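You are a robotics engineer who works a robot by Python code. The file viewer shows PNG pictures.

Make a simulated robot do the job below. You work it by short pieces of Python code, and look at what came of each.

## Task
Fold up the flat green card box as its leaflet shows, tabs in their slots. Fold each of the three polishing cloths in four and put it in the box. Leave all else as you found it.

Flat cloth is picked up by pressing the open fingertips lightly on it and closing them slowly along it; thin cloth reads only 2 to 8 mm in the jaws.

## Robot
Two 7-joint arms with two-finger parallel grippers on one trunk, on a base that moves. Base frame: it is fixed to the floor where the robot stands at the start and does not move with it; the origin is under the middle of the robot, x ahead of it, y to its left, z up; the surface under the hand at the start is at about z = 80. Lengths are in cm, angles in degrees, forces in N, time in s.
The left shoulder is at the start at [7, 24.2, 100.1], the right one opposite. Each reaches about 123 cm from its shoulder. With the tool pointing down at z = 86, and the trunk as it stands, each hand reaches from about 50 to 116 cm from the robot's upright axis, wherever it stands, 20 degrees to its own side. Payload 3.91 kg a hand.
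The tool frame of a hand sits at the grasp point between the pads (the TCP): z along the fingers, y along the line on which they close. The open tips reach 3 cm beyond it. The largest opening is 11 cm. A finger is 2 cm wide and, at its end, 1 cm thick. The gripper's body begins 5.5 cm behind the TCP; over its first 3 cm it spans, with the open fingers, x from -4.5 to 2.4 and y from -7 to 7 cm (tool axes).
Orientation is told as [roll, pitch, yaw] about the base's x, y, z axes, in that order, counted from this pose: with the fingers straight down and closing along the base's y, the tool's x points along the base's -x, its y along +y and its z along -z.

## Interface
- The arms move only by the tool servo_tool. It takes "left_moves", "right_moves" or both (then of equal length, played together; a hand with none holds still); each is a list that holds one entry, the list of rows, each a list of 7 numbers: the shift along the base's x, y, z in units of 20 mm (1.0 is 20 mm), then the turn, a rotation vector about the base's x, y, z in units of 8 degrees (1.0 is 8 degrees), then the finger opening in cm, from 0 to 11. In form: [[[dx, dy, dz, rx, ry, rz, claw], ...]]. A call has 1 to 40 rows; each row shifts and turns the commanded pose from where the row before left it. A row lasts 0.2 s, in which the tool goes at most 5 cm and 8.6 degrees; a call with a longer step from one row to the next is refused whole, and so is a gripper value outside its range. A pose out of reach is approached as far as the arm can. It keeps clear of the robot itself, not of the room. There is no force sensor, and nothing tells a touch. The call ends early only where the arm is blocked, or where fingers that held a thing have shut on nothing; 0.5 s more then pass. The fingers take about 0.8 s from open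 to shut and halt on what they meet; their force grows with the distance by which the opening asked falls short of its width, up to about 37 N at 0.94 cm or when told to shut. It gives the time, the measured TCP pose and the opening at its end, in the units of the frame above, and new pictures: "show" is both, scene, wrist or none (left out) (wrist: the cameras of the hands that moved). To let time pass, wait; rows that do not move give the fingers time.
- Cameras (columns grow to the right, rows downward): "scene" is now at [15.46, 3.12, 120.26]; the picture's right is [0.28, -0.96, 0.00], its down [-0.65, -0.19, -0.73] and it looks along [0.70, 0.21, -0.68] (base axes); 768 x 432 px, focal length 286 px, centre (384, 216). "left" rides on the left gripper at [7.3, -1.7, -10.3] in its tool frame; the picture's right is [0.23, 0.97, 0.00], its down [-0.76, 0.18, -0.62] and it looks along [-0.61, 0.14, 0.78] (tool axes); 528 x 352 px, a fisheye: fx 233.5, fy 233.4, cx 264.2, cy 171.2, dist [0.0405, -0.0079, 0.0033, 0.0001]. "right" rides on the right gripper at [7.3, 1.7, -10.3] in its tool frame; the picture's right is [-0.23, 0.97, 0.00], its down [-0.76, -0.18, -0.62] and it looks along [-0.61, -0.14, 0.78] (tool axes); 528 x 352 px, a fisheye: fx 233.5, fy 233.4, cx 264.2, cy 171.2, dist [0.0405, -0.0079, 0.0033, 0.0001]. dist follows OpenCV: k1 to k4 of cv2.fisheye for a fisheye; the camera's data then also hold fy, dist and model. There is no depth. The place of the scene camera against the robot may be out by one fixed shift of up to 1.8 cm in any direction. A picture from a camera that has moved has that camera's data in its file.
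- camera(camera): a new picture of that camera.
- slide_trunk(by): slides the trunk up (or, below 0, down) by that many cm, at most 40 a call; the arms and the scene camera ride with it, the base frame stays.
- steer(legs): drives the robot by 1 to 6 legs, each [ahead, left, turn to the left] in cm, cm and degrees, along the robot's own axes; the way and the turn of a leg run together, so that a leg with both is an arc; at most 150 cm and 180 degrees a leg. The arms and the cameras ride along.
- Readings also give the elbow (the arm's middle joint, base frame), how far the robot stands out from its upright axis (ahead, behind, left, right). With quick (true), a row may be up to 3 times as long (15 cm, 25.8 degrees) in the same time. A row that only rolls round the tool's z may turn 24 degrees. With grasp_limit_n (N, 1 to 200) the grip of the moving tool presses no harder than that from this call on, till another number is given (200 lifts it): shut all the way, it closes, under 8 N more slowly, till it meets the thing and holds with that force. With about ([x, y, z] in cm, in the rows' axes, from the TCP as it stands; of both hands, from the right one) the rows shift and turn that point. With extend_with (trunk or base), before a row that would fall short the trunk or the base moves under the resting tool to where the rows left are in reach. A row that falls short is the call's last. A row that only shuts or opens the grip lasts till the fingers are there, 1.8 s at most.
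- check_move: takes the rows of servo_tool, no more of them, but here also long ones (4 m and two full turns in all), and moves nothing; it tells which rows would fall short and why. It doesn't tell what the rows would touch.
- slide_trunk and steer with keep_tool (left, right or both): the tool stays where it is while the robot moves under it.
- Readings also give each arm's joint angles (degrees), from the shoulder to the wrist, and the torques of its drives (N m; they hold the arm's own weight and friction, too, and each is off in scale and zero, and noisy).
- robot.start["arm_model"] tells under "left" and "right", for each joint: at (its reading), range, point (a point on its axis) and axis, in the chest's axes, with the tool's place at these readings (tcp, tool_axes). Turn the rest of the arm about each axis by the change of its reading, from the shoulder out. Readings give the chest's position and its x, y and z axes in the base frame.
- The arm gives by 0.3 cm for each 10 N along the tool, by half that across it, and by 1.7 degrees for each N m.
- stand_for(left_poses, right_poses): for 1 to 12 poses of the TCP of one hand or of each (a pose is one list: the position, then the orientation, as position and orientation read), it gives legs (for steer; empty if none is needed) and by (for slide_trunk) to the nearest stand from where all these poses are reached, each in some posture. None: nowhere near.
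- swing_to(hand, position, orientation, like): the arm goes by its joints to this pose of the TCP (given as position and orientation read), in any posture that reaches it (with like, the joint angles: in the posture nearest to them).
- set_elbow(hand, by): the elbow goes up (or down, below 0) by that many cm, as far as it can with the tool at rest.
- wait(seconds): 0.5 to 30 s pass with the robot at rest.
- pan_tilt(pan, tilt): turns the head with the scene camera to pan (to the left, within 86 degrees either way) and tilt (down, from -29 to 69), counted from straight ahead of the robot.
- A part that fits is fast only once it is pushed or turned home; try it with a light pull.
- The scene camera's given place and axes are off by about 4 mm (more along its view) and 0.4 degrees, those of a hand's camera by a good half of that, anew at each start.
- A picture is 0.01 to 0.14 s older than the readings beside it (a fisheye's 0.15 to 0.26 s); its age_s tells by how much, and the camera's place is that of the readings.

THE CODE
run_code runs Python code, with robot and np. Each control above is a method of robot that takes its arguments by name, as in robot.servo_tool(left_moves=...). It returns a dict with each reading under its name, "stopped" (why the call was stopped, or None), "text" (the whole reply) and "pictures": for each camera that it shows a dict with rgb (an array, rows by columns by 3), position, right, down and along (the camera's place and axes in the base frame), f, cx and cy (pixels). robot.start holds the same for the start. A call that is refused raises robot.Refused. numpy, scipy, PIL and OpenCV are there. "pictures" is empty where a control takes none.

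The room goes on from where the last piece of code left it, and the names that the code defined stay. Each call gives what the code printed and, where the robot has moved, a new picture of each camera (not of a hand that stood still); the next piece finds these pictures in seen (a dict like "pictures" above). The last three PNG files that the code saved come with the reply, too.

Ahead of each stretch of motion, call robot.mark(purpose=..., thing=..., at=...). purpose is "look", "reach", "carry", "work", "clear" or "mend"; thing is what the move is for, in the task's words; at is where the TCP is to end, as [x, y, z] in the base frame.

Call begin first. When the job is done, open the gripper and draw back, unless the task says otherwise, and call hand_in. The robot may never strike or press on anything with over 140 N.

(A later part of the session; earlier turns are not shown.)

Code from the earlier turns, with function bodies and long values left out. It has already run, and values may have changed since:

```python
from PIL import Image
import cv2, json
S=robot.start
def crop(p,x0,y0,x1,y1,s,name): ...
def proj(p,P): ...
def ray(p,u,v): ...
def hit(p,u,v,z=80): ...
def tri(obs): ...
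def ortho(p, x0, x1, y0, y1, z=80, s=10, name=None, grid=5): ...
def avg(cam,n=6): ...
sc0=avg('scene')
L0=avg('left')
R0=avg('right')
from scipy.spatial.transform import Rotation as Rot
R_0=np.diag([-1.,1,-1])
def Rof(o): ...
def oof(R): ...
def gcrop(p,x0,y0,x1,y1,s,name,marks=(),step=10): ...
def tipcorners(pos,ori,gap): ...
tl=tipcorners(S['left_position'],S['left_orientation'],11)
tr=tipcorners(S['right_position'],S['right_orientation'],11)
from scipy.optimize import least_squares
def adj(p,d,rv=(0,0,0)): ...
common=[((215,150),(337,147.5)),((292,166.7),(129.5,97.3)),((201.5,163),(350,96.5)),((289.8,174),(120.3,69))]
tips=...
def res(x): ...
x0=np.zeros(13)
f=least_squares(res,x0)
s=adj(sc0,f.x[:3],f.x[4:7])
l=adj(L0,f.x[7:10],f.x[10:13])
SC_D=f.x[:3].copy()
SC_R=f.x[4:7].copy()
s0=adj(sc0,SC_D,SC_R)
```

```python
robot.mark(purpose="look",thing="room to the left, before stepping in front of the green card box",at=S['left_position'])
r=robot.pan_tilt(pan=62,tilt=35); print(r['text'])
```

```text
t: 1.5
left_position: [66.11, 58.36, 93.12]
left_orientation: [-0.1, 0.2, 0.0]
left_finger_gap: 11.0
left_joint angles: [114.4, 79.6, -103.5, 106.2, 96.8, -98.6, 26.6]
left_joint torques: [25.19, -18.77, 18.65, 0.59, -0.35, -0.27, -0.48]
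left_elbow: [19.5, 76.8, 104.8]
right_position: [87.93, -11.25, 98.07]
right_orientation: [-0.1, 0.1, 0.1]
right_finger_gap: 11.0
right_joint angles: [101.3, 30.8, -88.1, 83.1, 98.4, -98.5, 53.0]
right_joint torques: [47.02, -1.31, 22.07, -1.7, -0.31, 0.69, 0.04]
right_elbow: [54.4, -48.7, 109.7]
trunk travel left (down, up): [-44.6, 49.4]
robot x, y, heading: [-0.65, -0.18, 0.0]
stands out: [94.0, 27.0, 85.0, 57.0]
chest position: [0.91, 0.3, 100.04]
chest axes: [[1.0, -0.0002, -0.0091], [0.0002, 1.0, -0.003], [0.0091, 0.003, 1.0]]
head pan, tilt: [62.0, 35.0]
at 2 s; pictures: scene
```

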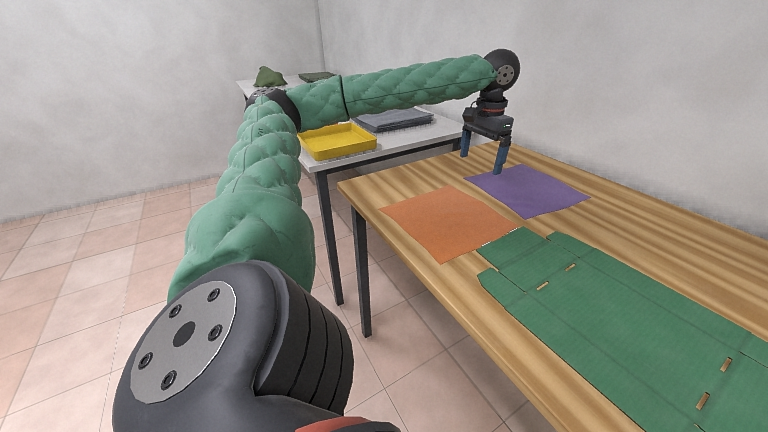

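```python
from scipy.spatial.transform import Slerp
AM=S['arm_model']
def fk(h,q,rd):
    m=AM[h]; Rm=np.eye(3); t=np.zeros(3); pts=[]
    for i in range(7):
        p=np.array(m['point'][i]); a=np.array(m['axis'][i]); pts.append(Rm@p+t)
        Ri=Rot.from_rotvec(a/np.linalg.norm(a)*np.radians(q[i]-m['at'][i])).as_matrix()
        t=Rm@(p-Ri@p)+t; Rm=Rm@Ri
    C=np.array(rd['chest axes']).T; c=np.array(rd['chest position'])
    return c+C@(Rm@np.array(m['tcp'])+t), C@Rm@np.array(m['tool_axes']).T, np.array([c+C@p for p in pts])
def ik(h,P,R,rd,q0):
    lo,hi=np.array(AM[h]['range']).T
    def rs(q):
        p,Rr,_=fk(h,q,rd); return np.r_[p-P,Rot.from_matrix(Rr@R.T).as_rotvec()*30,(q-q0)*.003]
    s=least_squares(rs,np.clip(q0,lo+1,hi-1),bounds=(lo,hi)); return s.x,np.linalg.norm(s.fun[:6]),fk(h,s.x,rd)[2]
BX=dict(c=np.array([60.6,16.0]),yaw=3.7); ZT=80.1
def Rz(d): return Rot.from_euler('z',d,degrees=True).as_matrix()
def Rx(d): return Rot.from_euler('x',d,degrees=True).as_matrix()
def Ry(d): return Rot.from_euler('y',d,degrees=True).as_matrix()
def B(a,b,h): return np.r_[BX['c'],ZT]+Rz(BX['yaw'])@np.array([a,b,h],float)
def toB(P): return Rz(-BX['yaw'])@(np.array(P)-np.r_[BX['c'],ZT])
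def RB(yaw,ta=0,tb=0):
    # tool down, turned by yaw in the box frame; ta/tb: the tips lean toward +a/+b by that many degrees
    return Rz(BX['yaw'])@Rx(tb)@Ry(-ta)@Rz(yaw)@R_0
print(RB(0,10,0)[:,2],RB(0,0,10)[:,2])
tests={'right':[(B(-9.3,-5,3),RB(90,4)),(B(0,-5,8),RB(90,15)),(B(9.3,-5,3),RB(90,-4)),(B(0,-5,8),RB(90,-15)),(B(-10,-17,6),RB(90)),(B(10,-17,6),RB(90)),(B(0,-20,3),RB(0,0,4)),(B(0,-11,7),RB(0)),(B(0,-5,3),RB(90))],
       'left':[(B(0,8,3),RB(-90)),(B(0,8,3),RB(-90,0,-15)),(B(-10,17,6),RB(-90)),(B(10,17,6),RB(-90)),(B(0,20,3),RB(0,0,-4)),(B(0,11,7),RB(0))]}
for d in [(0,0,0),(-6,16,0),(-6,16,10),(-12,16,10)]:
    rd=dict(S); rd['chest position']=np.array(S['chest position'])+d; print(d)
    for h in tests:
        for P,R in tests[h]:
            q,e,pts=ik(h,P,R,rd,np.array(S[h+'_joint angles'])); print(' ',h,np.round(q),round(e,2),np.round(pts[3]))
```

```text
[ 0.17328623  0.01120592 -0.98480775] [-0.01120592  0.17328623 -0.98480775]
(0, 0, 0)
  right [ 94.  20. -91. 124.  89. -89.  11.] 0.0 [ 59. -39. 103.]
  right [100.  20. -92. 117.  84. -88.   4.] 0.0 [ 58. -39. 109.]
  right [ 91.  17. -89.  98.  95. -92. -13.] 0.0 [ 60. -37. 101.]
  right [ 89.  18. -82. 105. 106. -99.  -5.] 0.0 [ 59. -38. 100.]
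  right [ 93.  34. -87. 131.  95. -92.   3.] 0.0 [ 54. -52. 103.]
  right [ 93.  30. -89. 105.  94. -92. -18.] 0.0 [ 56. -48. 103.]
  right [ 92.  38. -90. 120.  93. -86.  79.] 0.0 [ 52. -54. 102.]
  right [ 96.  26. -90. 115.  96. -90.  85.] 0.0 [ 57. -45. 106.]
  right [ 92.  20. -90. 112.  92. -90.  -2.] 0.0 [ 59. -39. 102.]
  left [ 103.   59. -103.  127.   95.  -85.  -19.] 0.0 [ 38.  69. 106.]
  left [ 100.   64. -100.  127.   99.  -73.  -25.] 0.0 [ 33.  71. 104.]
  left [ 109.   75. -104.  139.   97.  -89.  -23.] 0.0 [ 24.  75. 105.]
  left [ 105.   62. -102.  113.   97.  -88.  -35.] 0.0 [ 35.  70. 107.]
  left [ 107.   73. -106.  126.   96.  -83.   56.] 0.0 [ 26.  75. 105.]
  left [ 108.   62. -104.  127.   98.  -87.   68.] 0.0 [ 35.  70. 108.]
(-6, 16, 0)
  right [ 94.  39. -92. 128.  89. -88.  -5.] 0.0 [ 45. -39. 103.]
  right [ 99.  38. -93. 120.  83. -86. -11.] 0.0 [ 46. -38. 107.]
  right [ 91.  31. -89.  99.  95. -93. -26.] 0.0 [ 49. -33. 101.]
  right [  89.   34.  -82.  107.  106. -102.  -18.] 0.0 [ 48. -35. 100.]
  right [ 94.  53. -88. 129.  95. -92. -17.] 0.0 [ 36. -49. 103.]
  right [ 94.  42. -89. 102.  93. -92. -34.] 0.0 [ 44. -42. 103.]
  right [ 93.  52. -91. 117.  94. -87.  61.] 0.0 [ 37. -49. 102.]
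  right [ 96.  42. -90. 115.  96. -91.  70.] 0.0 [ 43. -42. 104.]
  right [ 92.  36. -90. 114.  92. -90. -16.] 0.0 [ 47. -37. 102.]
  left [100.  39. -99. 116.  95. -84. -10.] 0.0 [ 45.  71. 107.]
  left [ 96.  45. -96. 118.  97. -72. -14.] 0.0 [ 42.  76. 104.]
  left [104.  52. -99. 132.  98. -86.  -7.] 0.0 [ 36.  80. 108.]
  left [101.  44. -99. 105.  97. -87. -26.] 0.0 [ 42.  75. 108.]
  left [ 103.   53. -103.  120.   97.  -80.   70.] 0.0 [ 36.  81. 107.]
  left [ 105.   42. -101.  117.  100.  -84.   77.] 0.0 [ 42.  74. 111.]
(-6, 16, 10)
  right [  90.   38. -100.  127.   80.  -82.   -4.] 0.0 [ 46. -39. 109.]
  right [  95.   37. -100.  120.   75.  -79.   -8.] 0.0 [ 46. -38. 114.]
  right [ 87.  31. -95.  98.  90. -86. -26.] 0.0 [ 49. -33. 107.]
  right [ 86.  34. -88. 107. 100. -95. -20.] 0.0 [ 48. -35. 107.]
  right [ 90.  53. -97. 129.  86. -85. -17.] 0.0 [ 37. -49. 110.]
  right [ 90.  42. -95. 102.  89. -85. -34.] 0.0 [ 44. -42. 110.]
  right [ 86.  52. -95. 116.  87. -81.  61.] 0.0 [ 37. -48. 108.]
  right [ 89.  42. -94. 115.  88. -86.  70.] 0.0 [ 44. -42. 109.]
  right [ 88.  36. -97. 113.  86. -83. -16.] 0.0 [ 47. -37. 108.]
  left [  94.   38. -104.  116.   88.  -78.   -9.] 0.0 [ 46.  71. 112.]
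  left [  91.   44. -101.  117.   89.  -66.  -13.] 0.0 [ 43.  75. 110.]
  left [  98.   51. -105.  132.   87.  -80.   -6.] 0.0 [ 38.  80. 114.]
  left [  96.   44. -103.  105.   92.  -80.  -25.] 0.0 [ 43.  75. 114.]
  left [  94.   52. -105.  120.   88.  -75.   71.] 0.0 [ 37.  81. 112.]
  left [  97.   42. -103.  117.   91.  -80.   79.] 0.0 [ 44.  74. 114.]
(-12, 16, 10)
  right [ 90.  37. -99. 120.  81. -81. -11.] 0.0 [ 40. -38. 109.]
  right [  95.   35. -100.  113.   76.  -78.  -14.] 0.0 [ 41. -37. 113.]
  right [ 87.  28. -94.  89.  91. -86. -33.] 0.0 [ 45. -30. 107.]
  right [ 86.  31. -88.  98. 100. -97. -26.] 0.0 [ 43. -33. 107.]
  right [ 90.  50. -96. 122.  87. -85. -22.] 0.0 [ 32. -48. 110.]
  right [ 89.  38. -94.  93.  89. -85. -39.] 0.0 [ 40. -39. 109.]
  right [ 86.  48. -94. 108.  88. -81.  56.] 0.0 [ 34. -46. 107.]
  right [ 90.  39. -94. 107.  88. -86.  64.] 0.0 [ 39. -40. 110.]
  right [ 88.  33. -97. 105.  87. -83. -22.] 0.0 [ 42. -35. 108.]
  left [  93.   36. -103.  108.   89.  -79.  -15.] 0.0 [ 41.  69. 112.]
  left [  90.   41. -100.  109.   92.  -67.  -20.] 0.0 [ 38.  73. 109.]
  left [  97.   49. -105.  124.   89.  -80.  -12.] 0.0 [ 33.  79. 114.]
  left [  95.   40. -102.   96.   93.  -81.  -31.] 0.0 [ 39.  72. 113.]
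  left [  94.   49. -104.  111.   90.  -75.   65.] 0.0 [ 33.  79. 112.]
  left [  97.   39. -103.  109.   92.  -80.   73.] 0.0 [ 39.  72. 114.]
at 2 s; pictures: none, as the robot has not moved
```

```python
robot.mark(purpose="reach",thing="flat green card box (stand in front of it)",at=[62.1,74.3,93.1])
r=robot.pan_tilt(pan=0,tilt=42)
r=robot.steer(legs=[[-4,16,0]]); print(r['text']); RD=r
```

```text
t: 4.9
left_position: [62.09, 74.24, 93.26]
left_orientation: [0.1, 0.2, 0.1]
left_finger_gap: 11.0
left_joint angles: [114.4, 79.5, -103.5, 106.3, 96.9, -98.7, 26.7]
left_joint torques: [24.4, -18.24, 18.06, -0.39, -0.38, -0.33, -0.39]
left_elbow: [15.4, 92.9, 104.9]
right_position: [84.02, 4.62, 97.91]
right_orientation: [0.0, 0.2, 0.1]
right_finger_gap: 11.0
right_joint angles: [101.2, 30.9, -88.0, 83.0, 98.5, -98.5, 52.9]
right_joint torques: [48.95, -4.42, 23.0, -1.26, -0.13, 0.49, -0.14]
right_elbow: [50.4, -32.7, 109.6]
trunk travel left (down, up): [-44.6, 49.4]
robot x, y, heading: [-3.71, 15.92, -0.0]
stands out: [94.0, 27.0, 85.0, 57.0]
chest position: [-3.07, 16.25, 100.04]
chest axes: [[1.0, 0.0013, -0.0097], [-0.0014, 1.0, -0.0012], [0.0097, 0.0012, 1.0]]
head pan, tilt: [0.0, 42.0]
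at 5 s; pictures: scene, right, left
```

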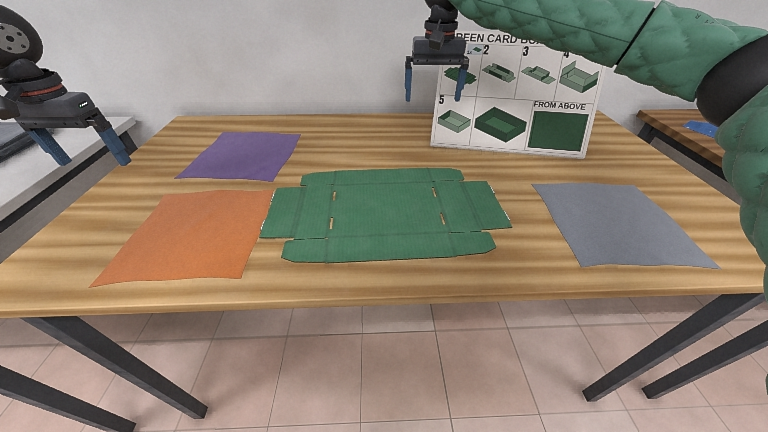

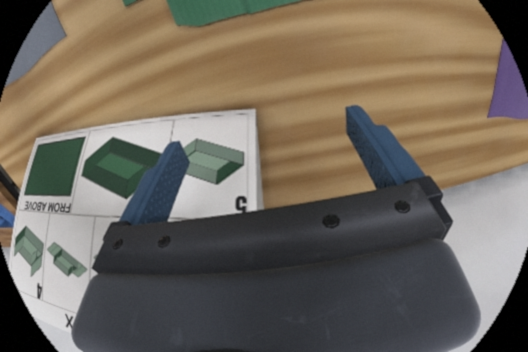

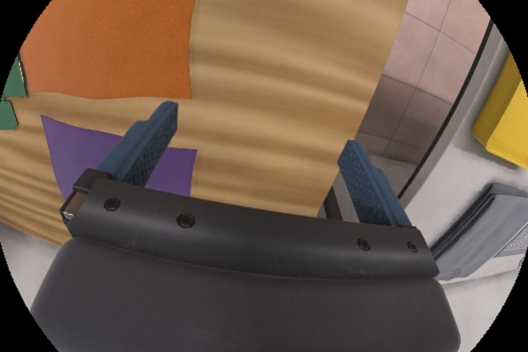

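```python
sc1=avg('scene'); L1=avg('left'); R1=avg('right')
gcrop(sc1,425,25,615,165,7,'a.png',step=1000)
s1=adj(sc1,SC_D,SC_R)
ortho(s1,40,80,-14,46,80.35,25,'b.png',grid=2)
a=ortho(s1,60,100,30,75,80.15,15,'c.png'); ortho(L1,60,100,30,75,80.15,15,'d.png')
Image.fromarray(np.hstack([np.array(Image.open('c.png')),np.array(Image.open('d.png'))])).save('c.png')
import os; os.remove('d.png')
```

```text
at 5 s; pictures: a.png, b.png, c.png
```

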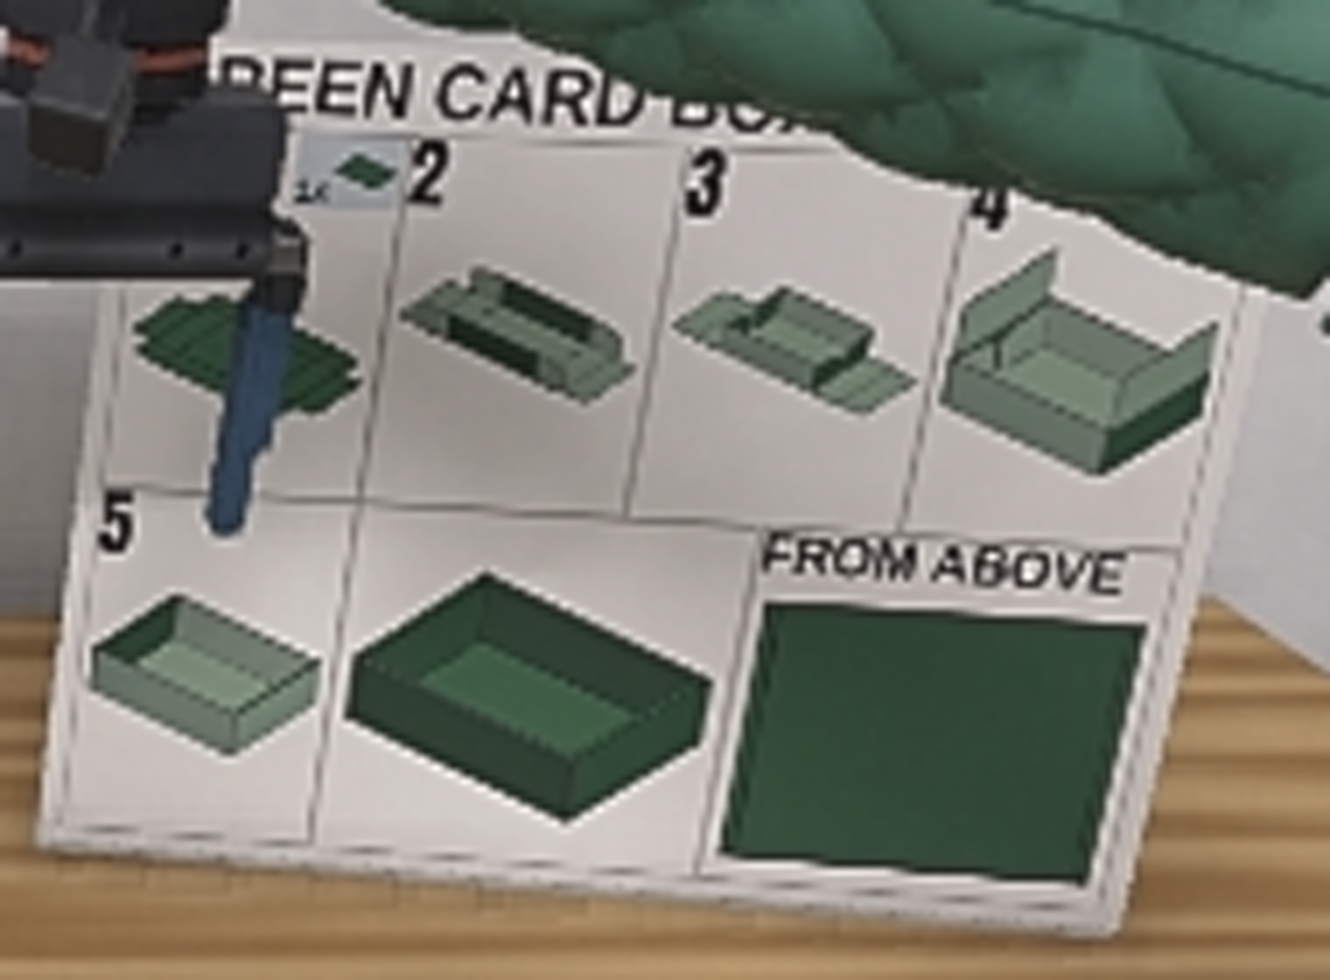

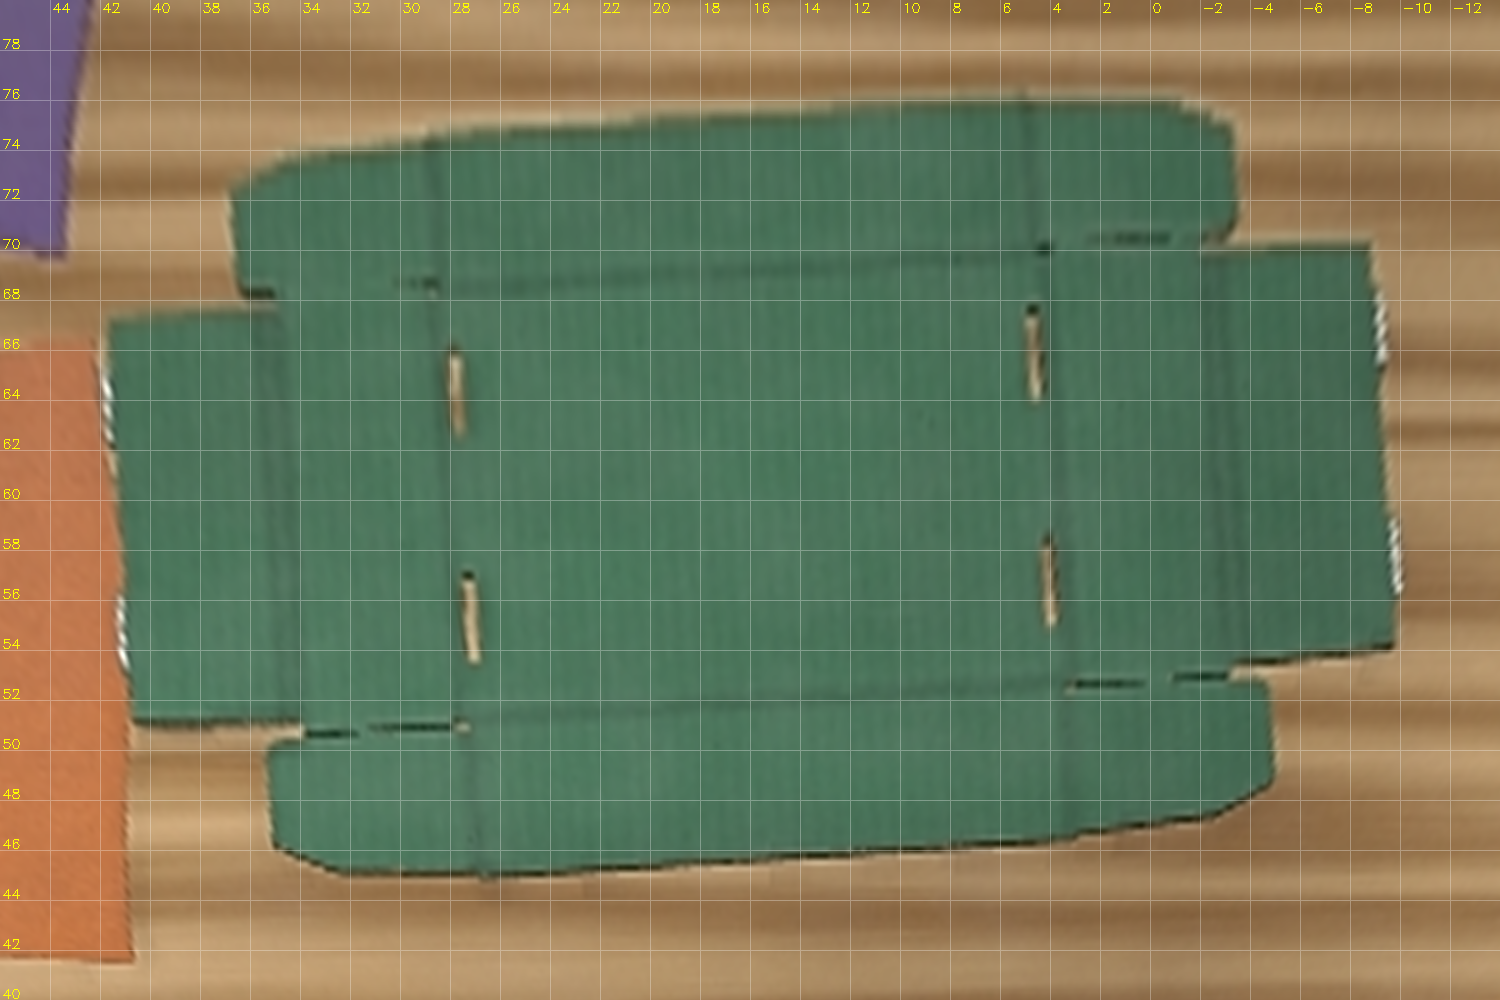

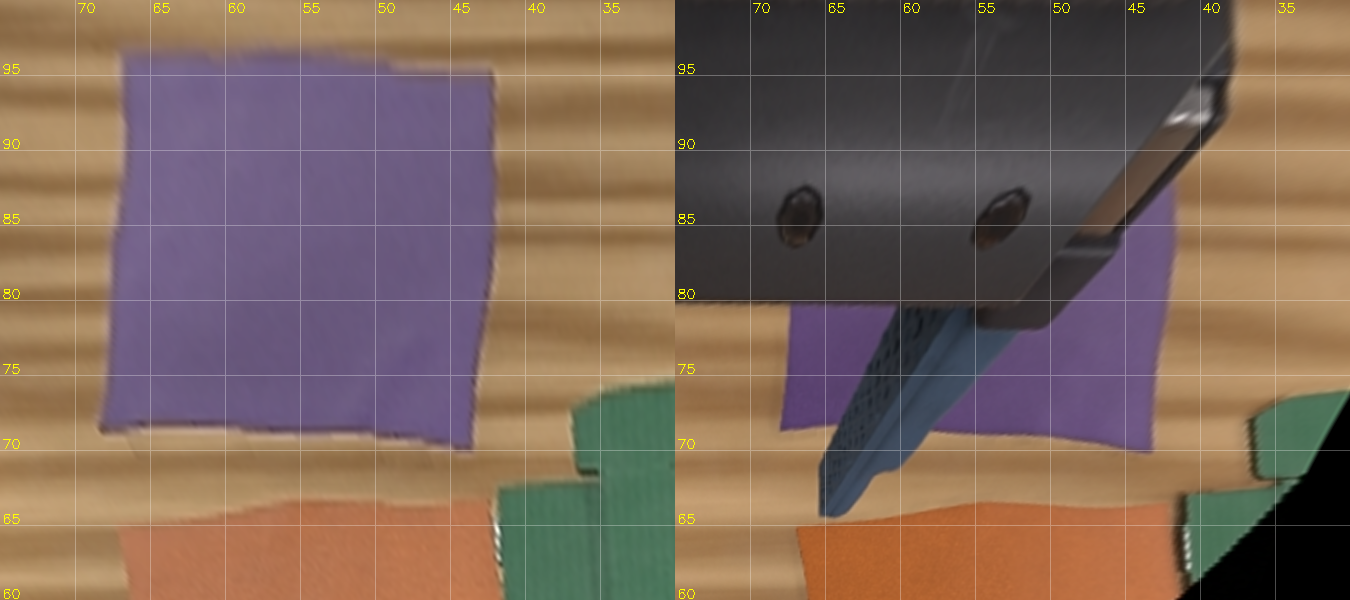

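```python
from scipy.interpolate import PchipInterpolator
CMD={h:(np.array(RD[h+'_position'],float),Rof(RD[h+'_orientation']),11.0) for h in('left','right')}
def path(h,wps,v=3.0,w=7.0,n=None,start=None,ease=True):
    # smooth path through waypoints (P,R,gap); v cm a row, w degrees a row at most
    pts=[start or CMD[h]]+[(np.array(p,float),R,g) for p,R,g in wps]
    d=[max(np.linalg.norm(b[0]-a[0])/v,np.degrees(Rot.from_matrix(b[1]@a[1].T).magnitude())/w,abs(b[2]-a[2])/2.5,1e-3) for a,b in zip(pts,pts[1:])]
    T=np.r_[0,np.cumsum(d)]
    fp=PchipInterpolator(T,np.array([np.r_[p[0],p[2]] for p in pts])); sl=Slerp(T,Rot.from_matrix(np.array([p[1] for p in pts])))
    if n is None: n=max(1,int(np.ceil(T[-1]+(1.5 if ease and T[-1]>2 else 0))))
    wt=np.ones(n)
    if ease and n>=4: wt[0]=wt[-1]=.45; wt[1]=wt[-2]=.85
    ts=np.minimum(np.cumsum(wt)/wt.sum()*T[-1],T[-1])
    return [(fp(t)[:3],sl(t).as_matrix(),float(np.clip(fp(t)[3],0,11))) for t in ts]
def rows(h,ps):
    out=[]; p0,R0_,_=CMD[h]
    for p,R,g in ps:
        out.append([float(x) for x in np.r_[(p-p0)/2,np.degrees(Rot.from_matrix(R@R0_.T).as_rotvec())/8,g]]); p0,R0_=p,R
    return out
def pack(left,right):
    n=max(len(left or []),len(right or [])); kw={}; ps={}
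    for h,p in(('left',left),('right',right)):
        if p: p=p+[p[-1]]*(n-len(p)); kw[h+'_moves']=[rows(h,p)]; ps[h]=p
    return kw,ps
def rep(r):
    for h in('left','right'):
        P=np.array(r[h+'_position']); 
        print(h,'at',P,'box',np.round(toB(P),2),'ori',r[h+'_orientation'],'gap',r[h+'_finger_gap'],'err',np.round(P-CMD[h][0],2),np.round(np.degrees(Rot.from_matrix(Rof(r[h+'_orientation'])@CMD[h][1].T).as_rotvec()),1),'\n   tq',r[h+'_joint torques'],'q',r[h+'_joint angles'])
    print('t',r['t'],'stopped',r['stopped'])
def run(left=None,right=None,quiet=False,**k):
    global RD
    kw,ps=pack(left,right); r=robot.servo_tool(**kw,**k); RD=r
    for h in ps: CMD[h]=ps[h][-1]
    if r['stopped']: print(r['text'])
    if not quiet: rep(r)
    return r
def chk(left=None,right=None):
    kw,ps=pack(left,right); r=robot.check_move(**kw); print(r['text']); return r
def tipP(E,R,g,s=0,x=0):
    # TCP pose that puts the tip edge of the pad of finger s (+1,-1; 0: the middle) at E
    return (np.array(E)-R@np.array([x,s*g/2,3.0]),R,g)
def mark(pu,th,P): robot.mark(purpose=pu,thing=th,at=[float(round(x,1)) for x in P])
RLh=RB(-90,0,-10)
lp=path('left',[tipP(B(0,8.0,2.0),RLh,6)],v=3.5,n=19)
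rp=path('right',[tipP(B(-15.5,-4.5,2.0),RB(90,4),11,+1)],v=3.5,n=19)
chk(lp,rp)
mark('reach','flat green card box: its floor and near long wall',rp[-1][0])
run(lp,rp)
```

```text
every row is in reach
left at [59.79 24.59 85.01] box [-0.25  8.62  4.91] ori [0.0, -10.2, -86.3] gap 6.1 err [-0.26  0.09 -0.04] [-0.2 -0.  -0. ] 
   tq [41.38, -5.21, 17.13, -0.06, -0.24, -0.2, -0.34] q [102.1, 44.2, -99.0, 121.8, 98.3, -74.8, -10.1]
right at [50.59 10.97 85.61] box [-10.31  -4.37   5.51] ori [-4.0, -0.3, 93.8] gap 11.0 err [-0.1   0.12  0.13] [0.3 0.  0.1] 
   tq [35.09, -0.2, 21.03, -0.6, -0.04, 0.68, -0.01] q [94.0, 39.0, -87.7, 131.8, 91.0, -91.2, -0.8]
t 9.7 stopped None
at 10 s; pictures: scene, right, left
```

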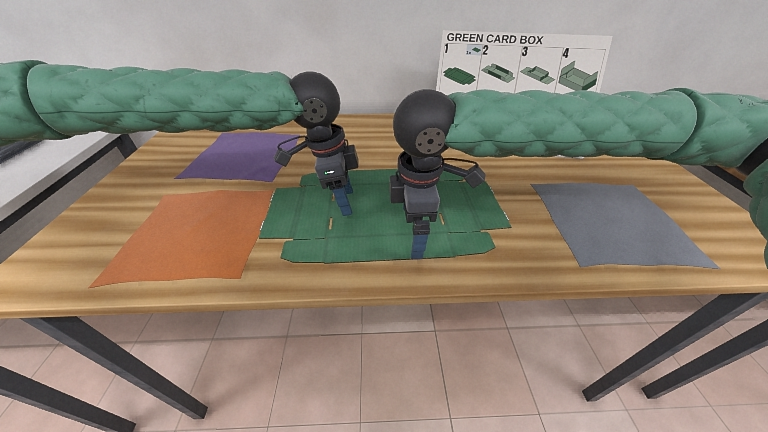

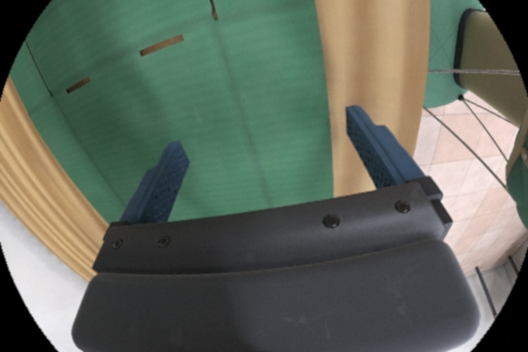

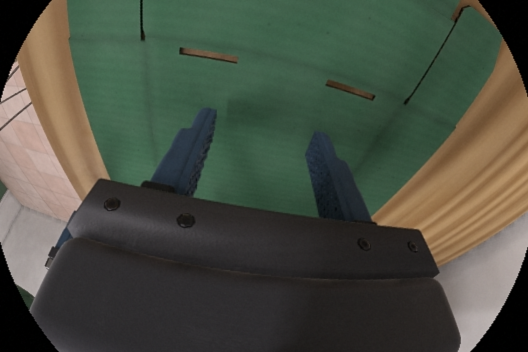

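```python
L2=avg('left'); R2=avg('right'); sc2=avg('scene'); RD2=robot.camera(camera='left'); rep(RD2)
def bortho(p,a0,a1,b0,b1,h=.25,s=25,grid=2):
    H=int((a1-a0)*s); W=int((b1-b0)*s)
    A,Bb=np.meshgrid(a1-(np.arange(H)+.5)/s,b1-(np.arange(W)+.5)/s,indexing='ij')
    P=np.stack([A,Bb,np.full_like(A,h)],-1)@Rz(BX['yaw']).T+np.r_[BX['c'],ZT]
    uv=proj(p,P).astype(np.float32); im=cv2.remap(p['rgb'],uv[...,0],uv[...,1],cv2.INTER_CUBIC)
    im=np.clip(im.astype(float)*1.35,0,255).astype(np.uint8); ov=im.copy()
    for x in np.arange(np.ceil(a0/grid)*grid,a1,grid): cv2.line(ov,(0,int((a1-x)*s)),(W,int((a1-x)*s)),(255,255,255),1)
    for y in np.arange(np.ceil(b0/grid)*grid,b1,grid): cv2.line(ov,(int((b1-y)*s),0),(int((b1-y)*s),H),(255,255,255),1)
    im=cv2.addWeighted(ov,.2,im,.8,0)
    for x in np.arange(np.ceil(a0/grid)*grid,a1,grid): cv2.putText(im,'%g'%x,(2,int((a1-x)*s)-2),0,.45,(255,255,0),1)
    for y in np.arange(np.ceil(b0/grid)*grid,b1,grid): cv2.putText(im,'%g'%y,(int((b1-y)*s)+2,12),0,.45,(255,255,0),1)
    return im
def sv(im,n): Image.fromarray(im).save(n)
sv(bortho(R2,-18,18,-20,8,s=30),'a.png'); sv(bortho(L2,-18,18,-8,22,s=30),'b.png'); sv(bortho(adj(sc2,SC_D,SC_R),-18,18,-28,28,s=25),'c.png')
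```

```text
Traceback (most recent call last):
  File "code12", line 2, in <module>
    L2=avg('left'); R2=avg('right'); sc2=avg('scene'); RD2=robot.camera(camera='left'); rep(RD2)
                                                                                        ~~~^^^^^
  File "code11", line 27, in rep
    P=np.array(r[h+'_position']);
               ~^^^^^^^^^^^^^^^
KeyError: 'left_position'
at 10 s; pictures: none, as the robot has not moved
```

```python
print(RD2.keys())
def bortho(p,a0,a1,b0,b1,h=.25,s=25,grid=2):
    H=int((a1-a0)*s); W=int((b1-b0)*s)
    A,Bb=np.meshgrid(a1-(np.arange(H)+.5)/s,b1-(np.arange(W)+.5)/s,indexing='ij')
    P=np.stack([A,Bb,np.full_like(A,h)],-1)@Rz(BX['yaw']).T+np.r_[BX['c'],ZT]
    uv=proj(p,P).astype(np.float32); im=cv2.remap(p['rgb'],uv[...,0],uv[...,1],cv2.INTER_CUBIC)
    im=np.clip(im.astype(float)*1.35,0,255).astype(np.uint8); ov=im.copy()
    for x in np.arange(np.ceil(a0/grid)*grid,a1,grid): cv2.line(ov,(0,int((a1-x)*s)),(W,int((a1-x)*s)),(255,255,255),1)
    for y in np.arange(np.ceil(b0/grid)*grid,b1,grid): cv2.line(ov,(int((b1-y)*s),0),(int((b1-y)*s),H),(255,255,255),1)
    im=cv2.addWeighted(ov,.2,im,.8,0)
    for x in np.arange(np.ceil(a0/grid)*grid,a1,grid): cv2.putText(im,'%g'%x,(2,int((a1-x)*s)-2),0,.45,(255,255,0),1)
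    for y in np.arange(np.ceil(b0/grid)*grid,b1,grid): cv2.putText(im,'%g'%y,(int((b1-y)*s)+2,12),0,.45,(255,255,0),1)
    return im
def sv(im,n): Image.fromarray(im).save(n)
sv(bortho(R2,-18,18,-20,8,s=30),'a.png'); sv(bortho(L2,-18,18,-8,22,s=30),'b.png'); sv(bortho(adj(sc2,SC_D,SC_R),-18,18,-28,28,s=25),'c.png')
```

```text
dict_keys(['stopped', 'text', 'taken', 'pictures'])
at 10 s; pictures: a.png, b.png, c.png
```

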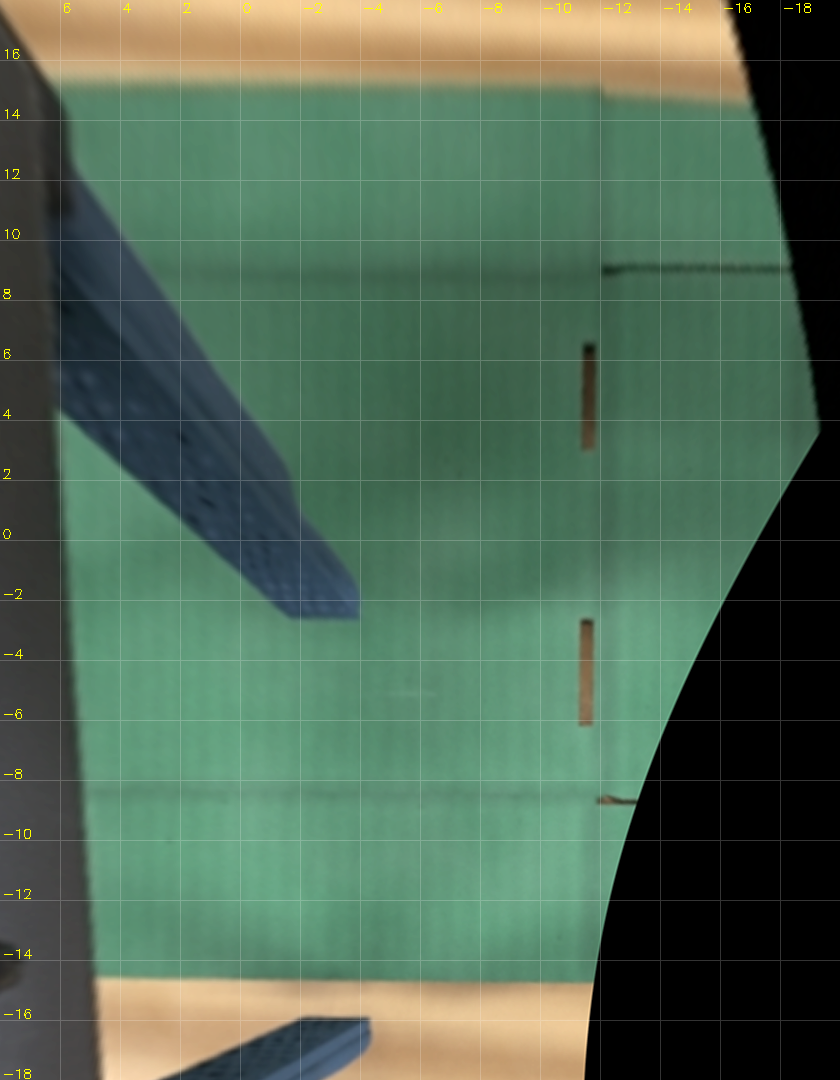

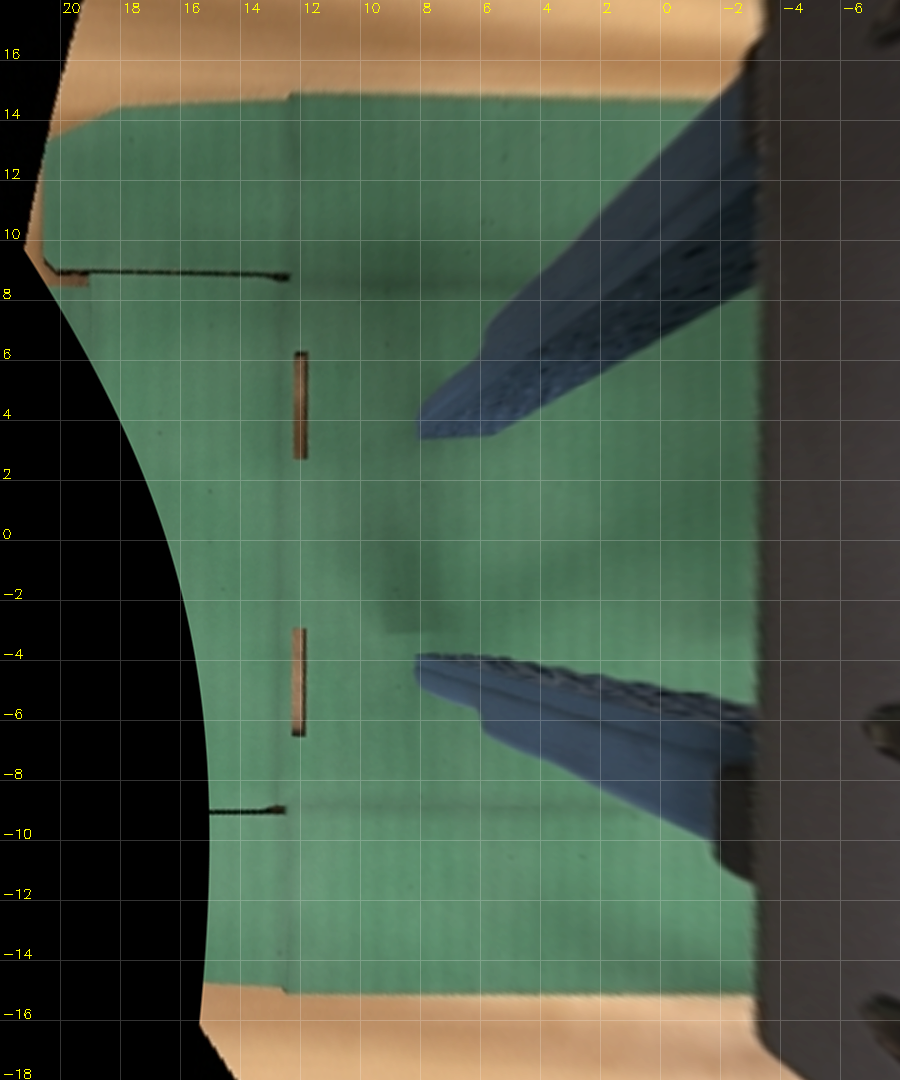

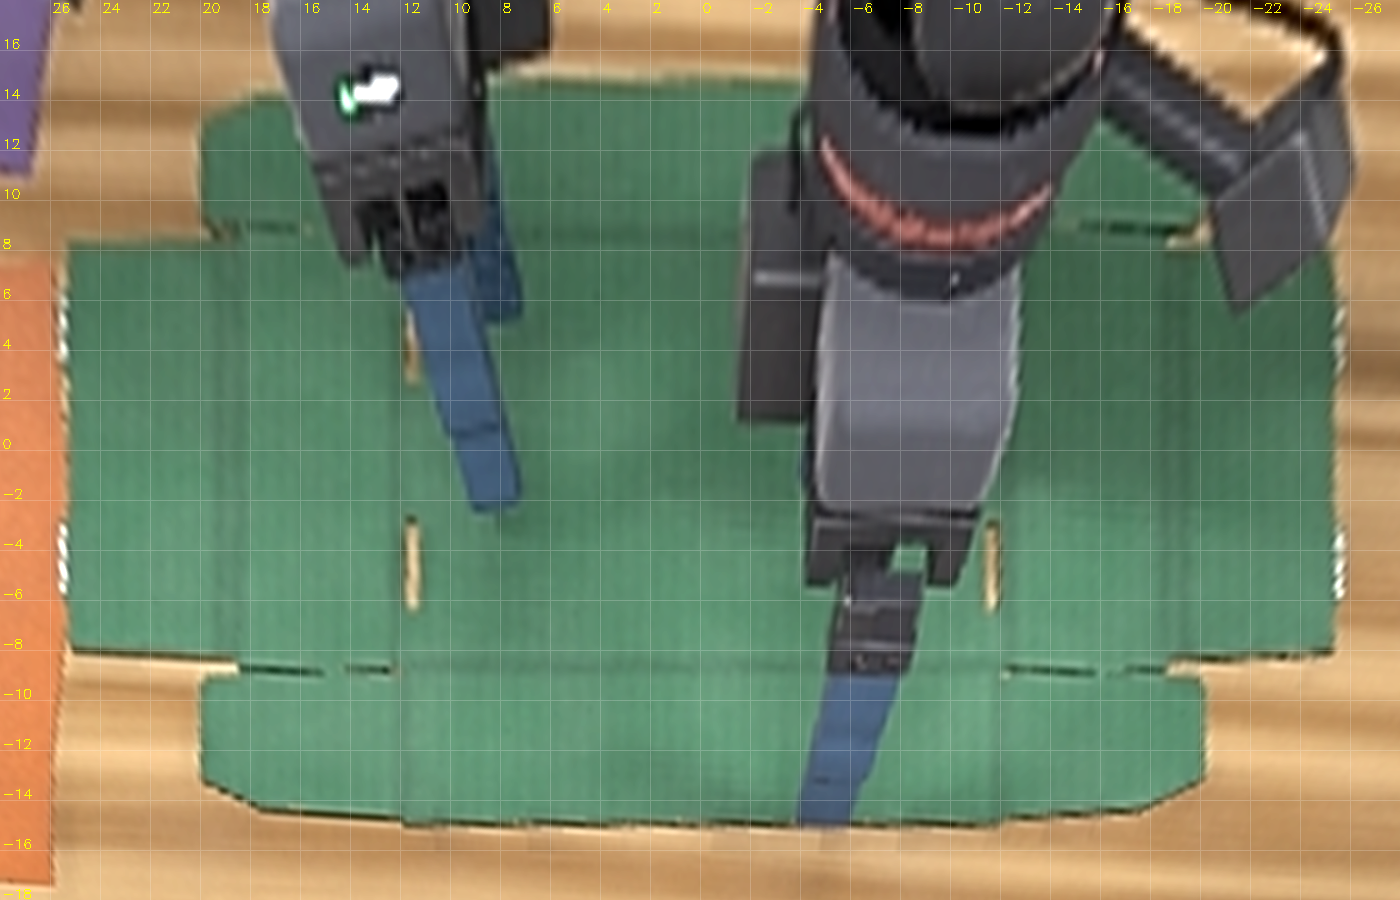

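```python
def camadj(p,x):
    M=np.array([p['right'],p['down'],p['along']]).T
    return adj(p,M@x[:3],M@x[3:6])
def padc(pos,ori,gap,hw=1):
    R=Rof(ori); return np.array([np.array(pos)+R@np.array([x*hw,s*gap/2,3]) for s in(-1,1) for x in(1,-1)])
obsL=np.array([(177.5,102.3),(176.7,130),(347.7,139),(336.7,161.3)]); obsR=np.array([(178.3,140.3),(189,162),(345.5,106.7),(346.3,132)])
# slots and slits as seen now (box frame, on the plane h=.25), turned back into pixels
fL=[((6.25,12.0),(1,6.35,11.8)),((2.7,12.0),(1,2.8,11.8)),((-2.95,12.05),(1,-2.8,11.8)),((-6.55,12.07),(1,-6.35,11.8))]
def pix(p,a,b): return proj(p,B(a,b,.25))
s2=adj(sc2,SC_D,SC_R)
obs=[('L',(6.25,12.0),'s1',1,1),('L',(2.7,12.0),'s0',1,1),('L',(-2.95,12.05),'s0',-1,1),('L',(-6.55,12.07),'s1',-1,1),('L',(14.9,12.35),'w',1,1),('L',(-15.12,12.55),'w',-1,1),('L',(8.75,12.35),'c',1,1),('L',(-9.0,12.5),'c',-1,1),
     ('R',(6.55,-11.62),'s1',1,-1),('R',(3.0,-11.6),'s0',1,-1),('R',(-2.62,-11.55),'s0',-1,-1),('R',(-6.17,-11.52),'s1',-1,-1),('R',(15.1,-12.1),'w',1,-1),('R',(8.95,-12.05),'c',1,-1),('R',(-8.65,-11.88),'c',-1,-1),
     ('S',(-2.7,11.55),'s0',-1,1),('S',(-6.4,11.5),'s1',-1,1),('S',(-2.7,-11.6),'s0',-1,-1),('S',(-6.4,-11.6),'s1',-1,-1),('S',(-14.9,11.9),'w',-1,1),('S',(-14.8,-12.0),'w',-1,-1)]
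def res(x):
    cl,cr=x[:6],x[6:12]; r=[]
    r+=list((proj(camadj(L0,cl),padc(S['left_position'],S['left_orientation'],11+x[12],x[13]))-obsL).ravel()/.8)
    r+=list((proj(camadj(R0,cr),padc(S['right_position'],S['right_orientation'],11+x[12],x[13]))-obsR).ravel()/.8)
    for c in(cl,cr): r+=list(c[:3]/.2)+list(c[3:]/.25)
    da,db,dy,h,s0,s1,sb,w,c,cb=x[14:24]
    cams={'L':(L2,camadj(L2,cl),1.5),'R':(R2,camadj(R2,cr),1.5),'S':(s2,s2,.8)}
    for k,o,n,sa,sg in obs:
        a,b={'s0':(s0,sb),'s1':(s1,sb),'w':(w,cb),'c':(c,cb)}[n]
        q=Rz(dy)@np.array([sa*a,sg*b,0])
        r+=list((proj(cams[k][1],B(q[0]+da,q[1]+db,h))-pix(cams[k][0],*o))/cams[k][2])
    return r
x0=np.r_[np.zeros(12),.2,1,0,0,0,.25,2.8,6.35,11.8,14.9,8.8,12.2]
f=least_squares(res,x0); print(np.round(f.x[:6],2),np.round(f.x[6:12],2),np.round(f.x[12:],2)); print(np.round(f.fun,1))
CAL={'left':f.x[:6].copy(),'right':f.x[6:12].copy()}
def pic(cam,n=3):
    p=avg(cam,n); return adj(p,SC_D,SC_R) if cam=='scene' else camadj(p,CAL[cam])
```

```text
[ 0.06  0.12  0.32 -0.07  0.17 -0.21] [ 0.14  0.01 -0.02 -0.03  0.19 -0.2 ] [ 0.22  0.96  0.03  0.12  0.11  0.21  2.8   6.37 11.61 14.89  8.82 12.02]
[ 0.   0.4 -0.4 -0.8  0.2 -0.4  0.1 -0.4  0.2  0.6  0.4  0.7 -0.4 -0.8
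  0.1  0.2  0.3  0.6  1.6 -0.3  0.7 -0.9  0.7  0.  -0.1 -0.1  0.7 -0.8
  0.2  0.3 -0.1  0.1  0.1  0.5  0.2  0.5 -0.1 -0.1  0.3  0.9  0.2 -0.2
  0.   0.7  0.2  0.   0.3 -0.1 -0.  -0.3  0.  -0.5  0.4  0.2  0.1  0.2
 -0.3 -0.8 -1.   0.6 -1.3  0.  -0.6  0.4 -0.7 -0.2 -1.4  0.1 -0.5  0.4]
at 10 s; pictures: none, as the robot has not moved
```

```python
BX['c']=B(.03,.12,0)[:2]; BX['yaw']+=.11
RLh=RB(-90,0,-10)
lp=path('left',[tipP(B(0.1,8.0,-0.05),RLh,6)],n=5)
rp=path('right',[tipP(B(-15.3,-4.5,-0.05),RB(90,4),11,+1)],n=5)
mark('reach','flat green card box: hold its floor, fingertip to the near wall edge',rp[-1][0])
r=run(lp,rp)
def tip(r,h,s=0,x=0):
    R=Rof(r[h+'_orientation']); return toB(np.array(r[h+'_position'])+R@np.array([x,s*r[h+'_finger_gap']/2,3]))
print(tip(r,'left'),tip(r,'right',1))
```

```text
left at [59.88 24.75 83.38] box [-0.17  8.66  3.28] ori [0.0, -10.3, -86.3] gap 6.1 err [-0.28  0.12  0.38] [-0.3 -0.  -0.1] 
   tq [33.57, -5.12, 12.05, 0.52, -0.5, -0.76, -0.6] q [101.5, 44.2, -100.3, 121.7, 97.2, -73.6, -10.2]
right at [50.76 11.07 83.63] box [-10.18  -4.39   3.53] ori [-4.0, -0.3, 93.8] gap 11.0 err [-0.16  0.1   0.2 ] [ 0.3  0.  -0. ] 
   tq [35.35, 0.8, 19.5, -0.23, -0.41, 0.66, -0.05] q [92.6, 38.9, -88.8, 131.7, 88.9, -90.5, -0.9]
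t 11.1 stopped None
[-0.16824845  8.12215626  0.32834489] [-15.45340138  -4.36659799   0.15369353]
at 11 s; pictures: scene, right, left
```

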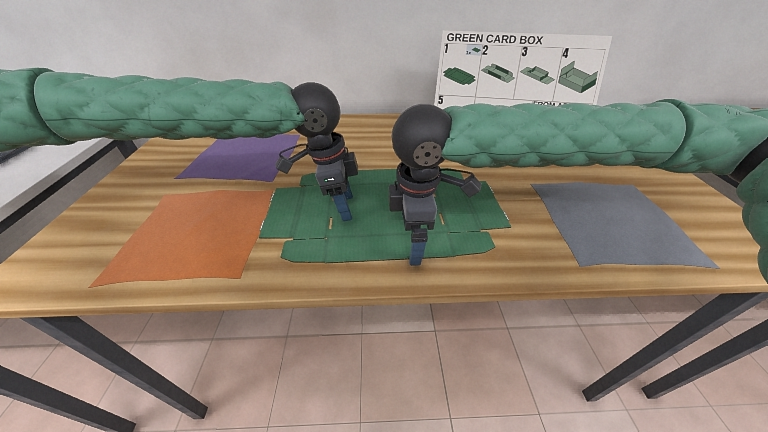

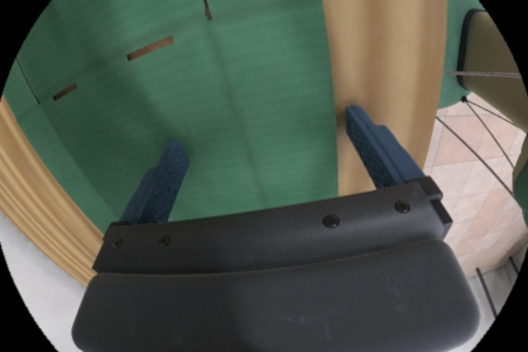

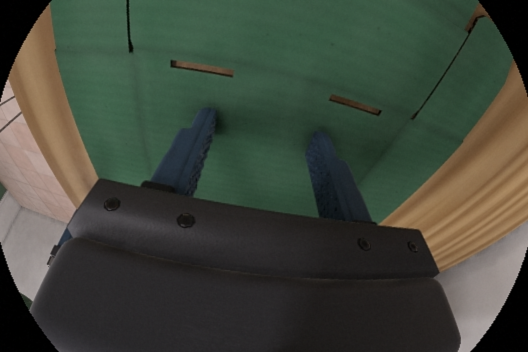

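```python
def rebase(h,d): CMD[h]=(CMD[h][0]+np.array(d,float),CMD[h][1],CMD[h][2])
rebase('right',[-.13,.11,.13]); rebase('left',[-.26,.09,-.04])
ZT=80.05; HA=8.7; LW=6.19
def wallpt(sg,th,pre,b=-4.5,dh=-.15,ta=4):
    t=np.radians(th)
    return tipP(B(sg*(HA+LW*np.cos(t)-.11-pre),b,.1+LW*np.sin(t)+dh),RB(90,-sg*ta),11,-sg)
rp=[tipP(B(-15.2,-4.5,-.08),RB(90,4),11,1),wallpt(-1,0,0,dh=-.18),wallpt(-1,0,.2,dh=-.18),wallpt(-1,0,.22,dh=-.15)]
rp+=[wallpt(-1,th,.22,dh=-.15-th*.004,ta=4+th*.15) for th in(3,7,12,18,25,32,39,45)]
mark('work','near long wall of the green card box: fold up',rp[-1][0])
r=run(None,rp); print(tip(r,'right',1))
```

```text
left at [59.93 24.79 83.38] box [-0.11  8.7   3.33] ori [0.0, -10.2, -86.0] gap 6.1 err [0.03 0.07 0.42] [-0.2 -0.   0.2] 
   tq [34.74, -6.06, 11.98, 0.66, -0.31, -0.62, -0.51] q [101.5, 44.2, -100.3, 121.7, 97.1, -73.7, -9.9]
right at [52.99 11.07 88.23] box [-7.95 -4.53  8.18] ori [-10.4, 0.0, 93.7] gap 11.0 err [-0.05 -0.04  0.06] [-0.   0.3 -0.1] 
   tq [37.33, 0.81, 20.11, -1.25, -0.21, 0.81, 0.08] q [96.3, 38.9, -87.0, 131.0, 87.4, -91.8, -1.6]
t 13.9 stopped None
[-12.81907692  -4.52403062   4.23643029]
at 14 s; pictures: scene, right
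```

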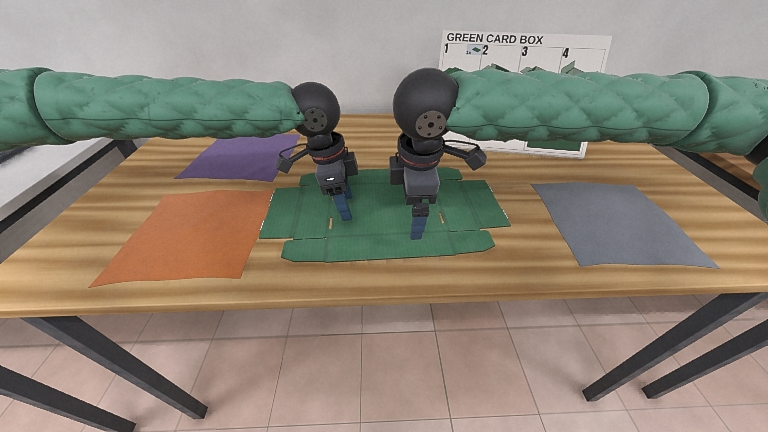

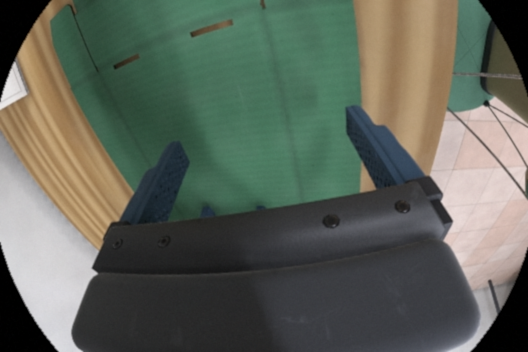

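```python
L3=pic('left'); R3=pic('right'); s3=pic('scene')
sv(bortho(R3,-18,18,-20,8,h=.21,s=30),'a.png'); sv(bortho(L3,-18,18,-8,22,h=.21,s=30),'b.png'); sv(bortho(s3,-18,18,-28,28,h=.21,s=25),'c.png')
```

```text
at 14 s; pictures: a.png, b.png, c.png
```

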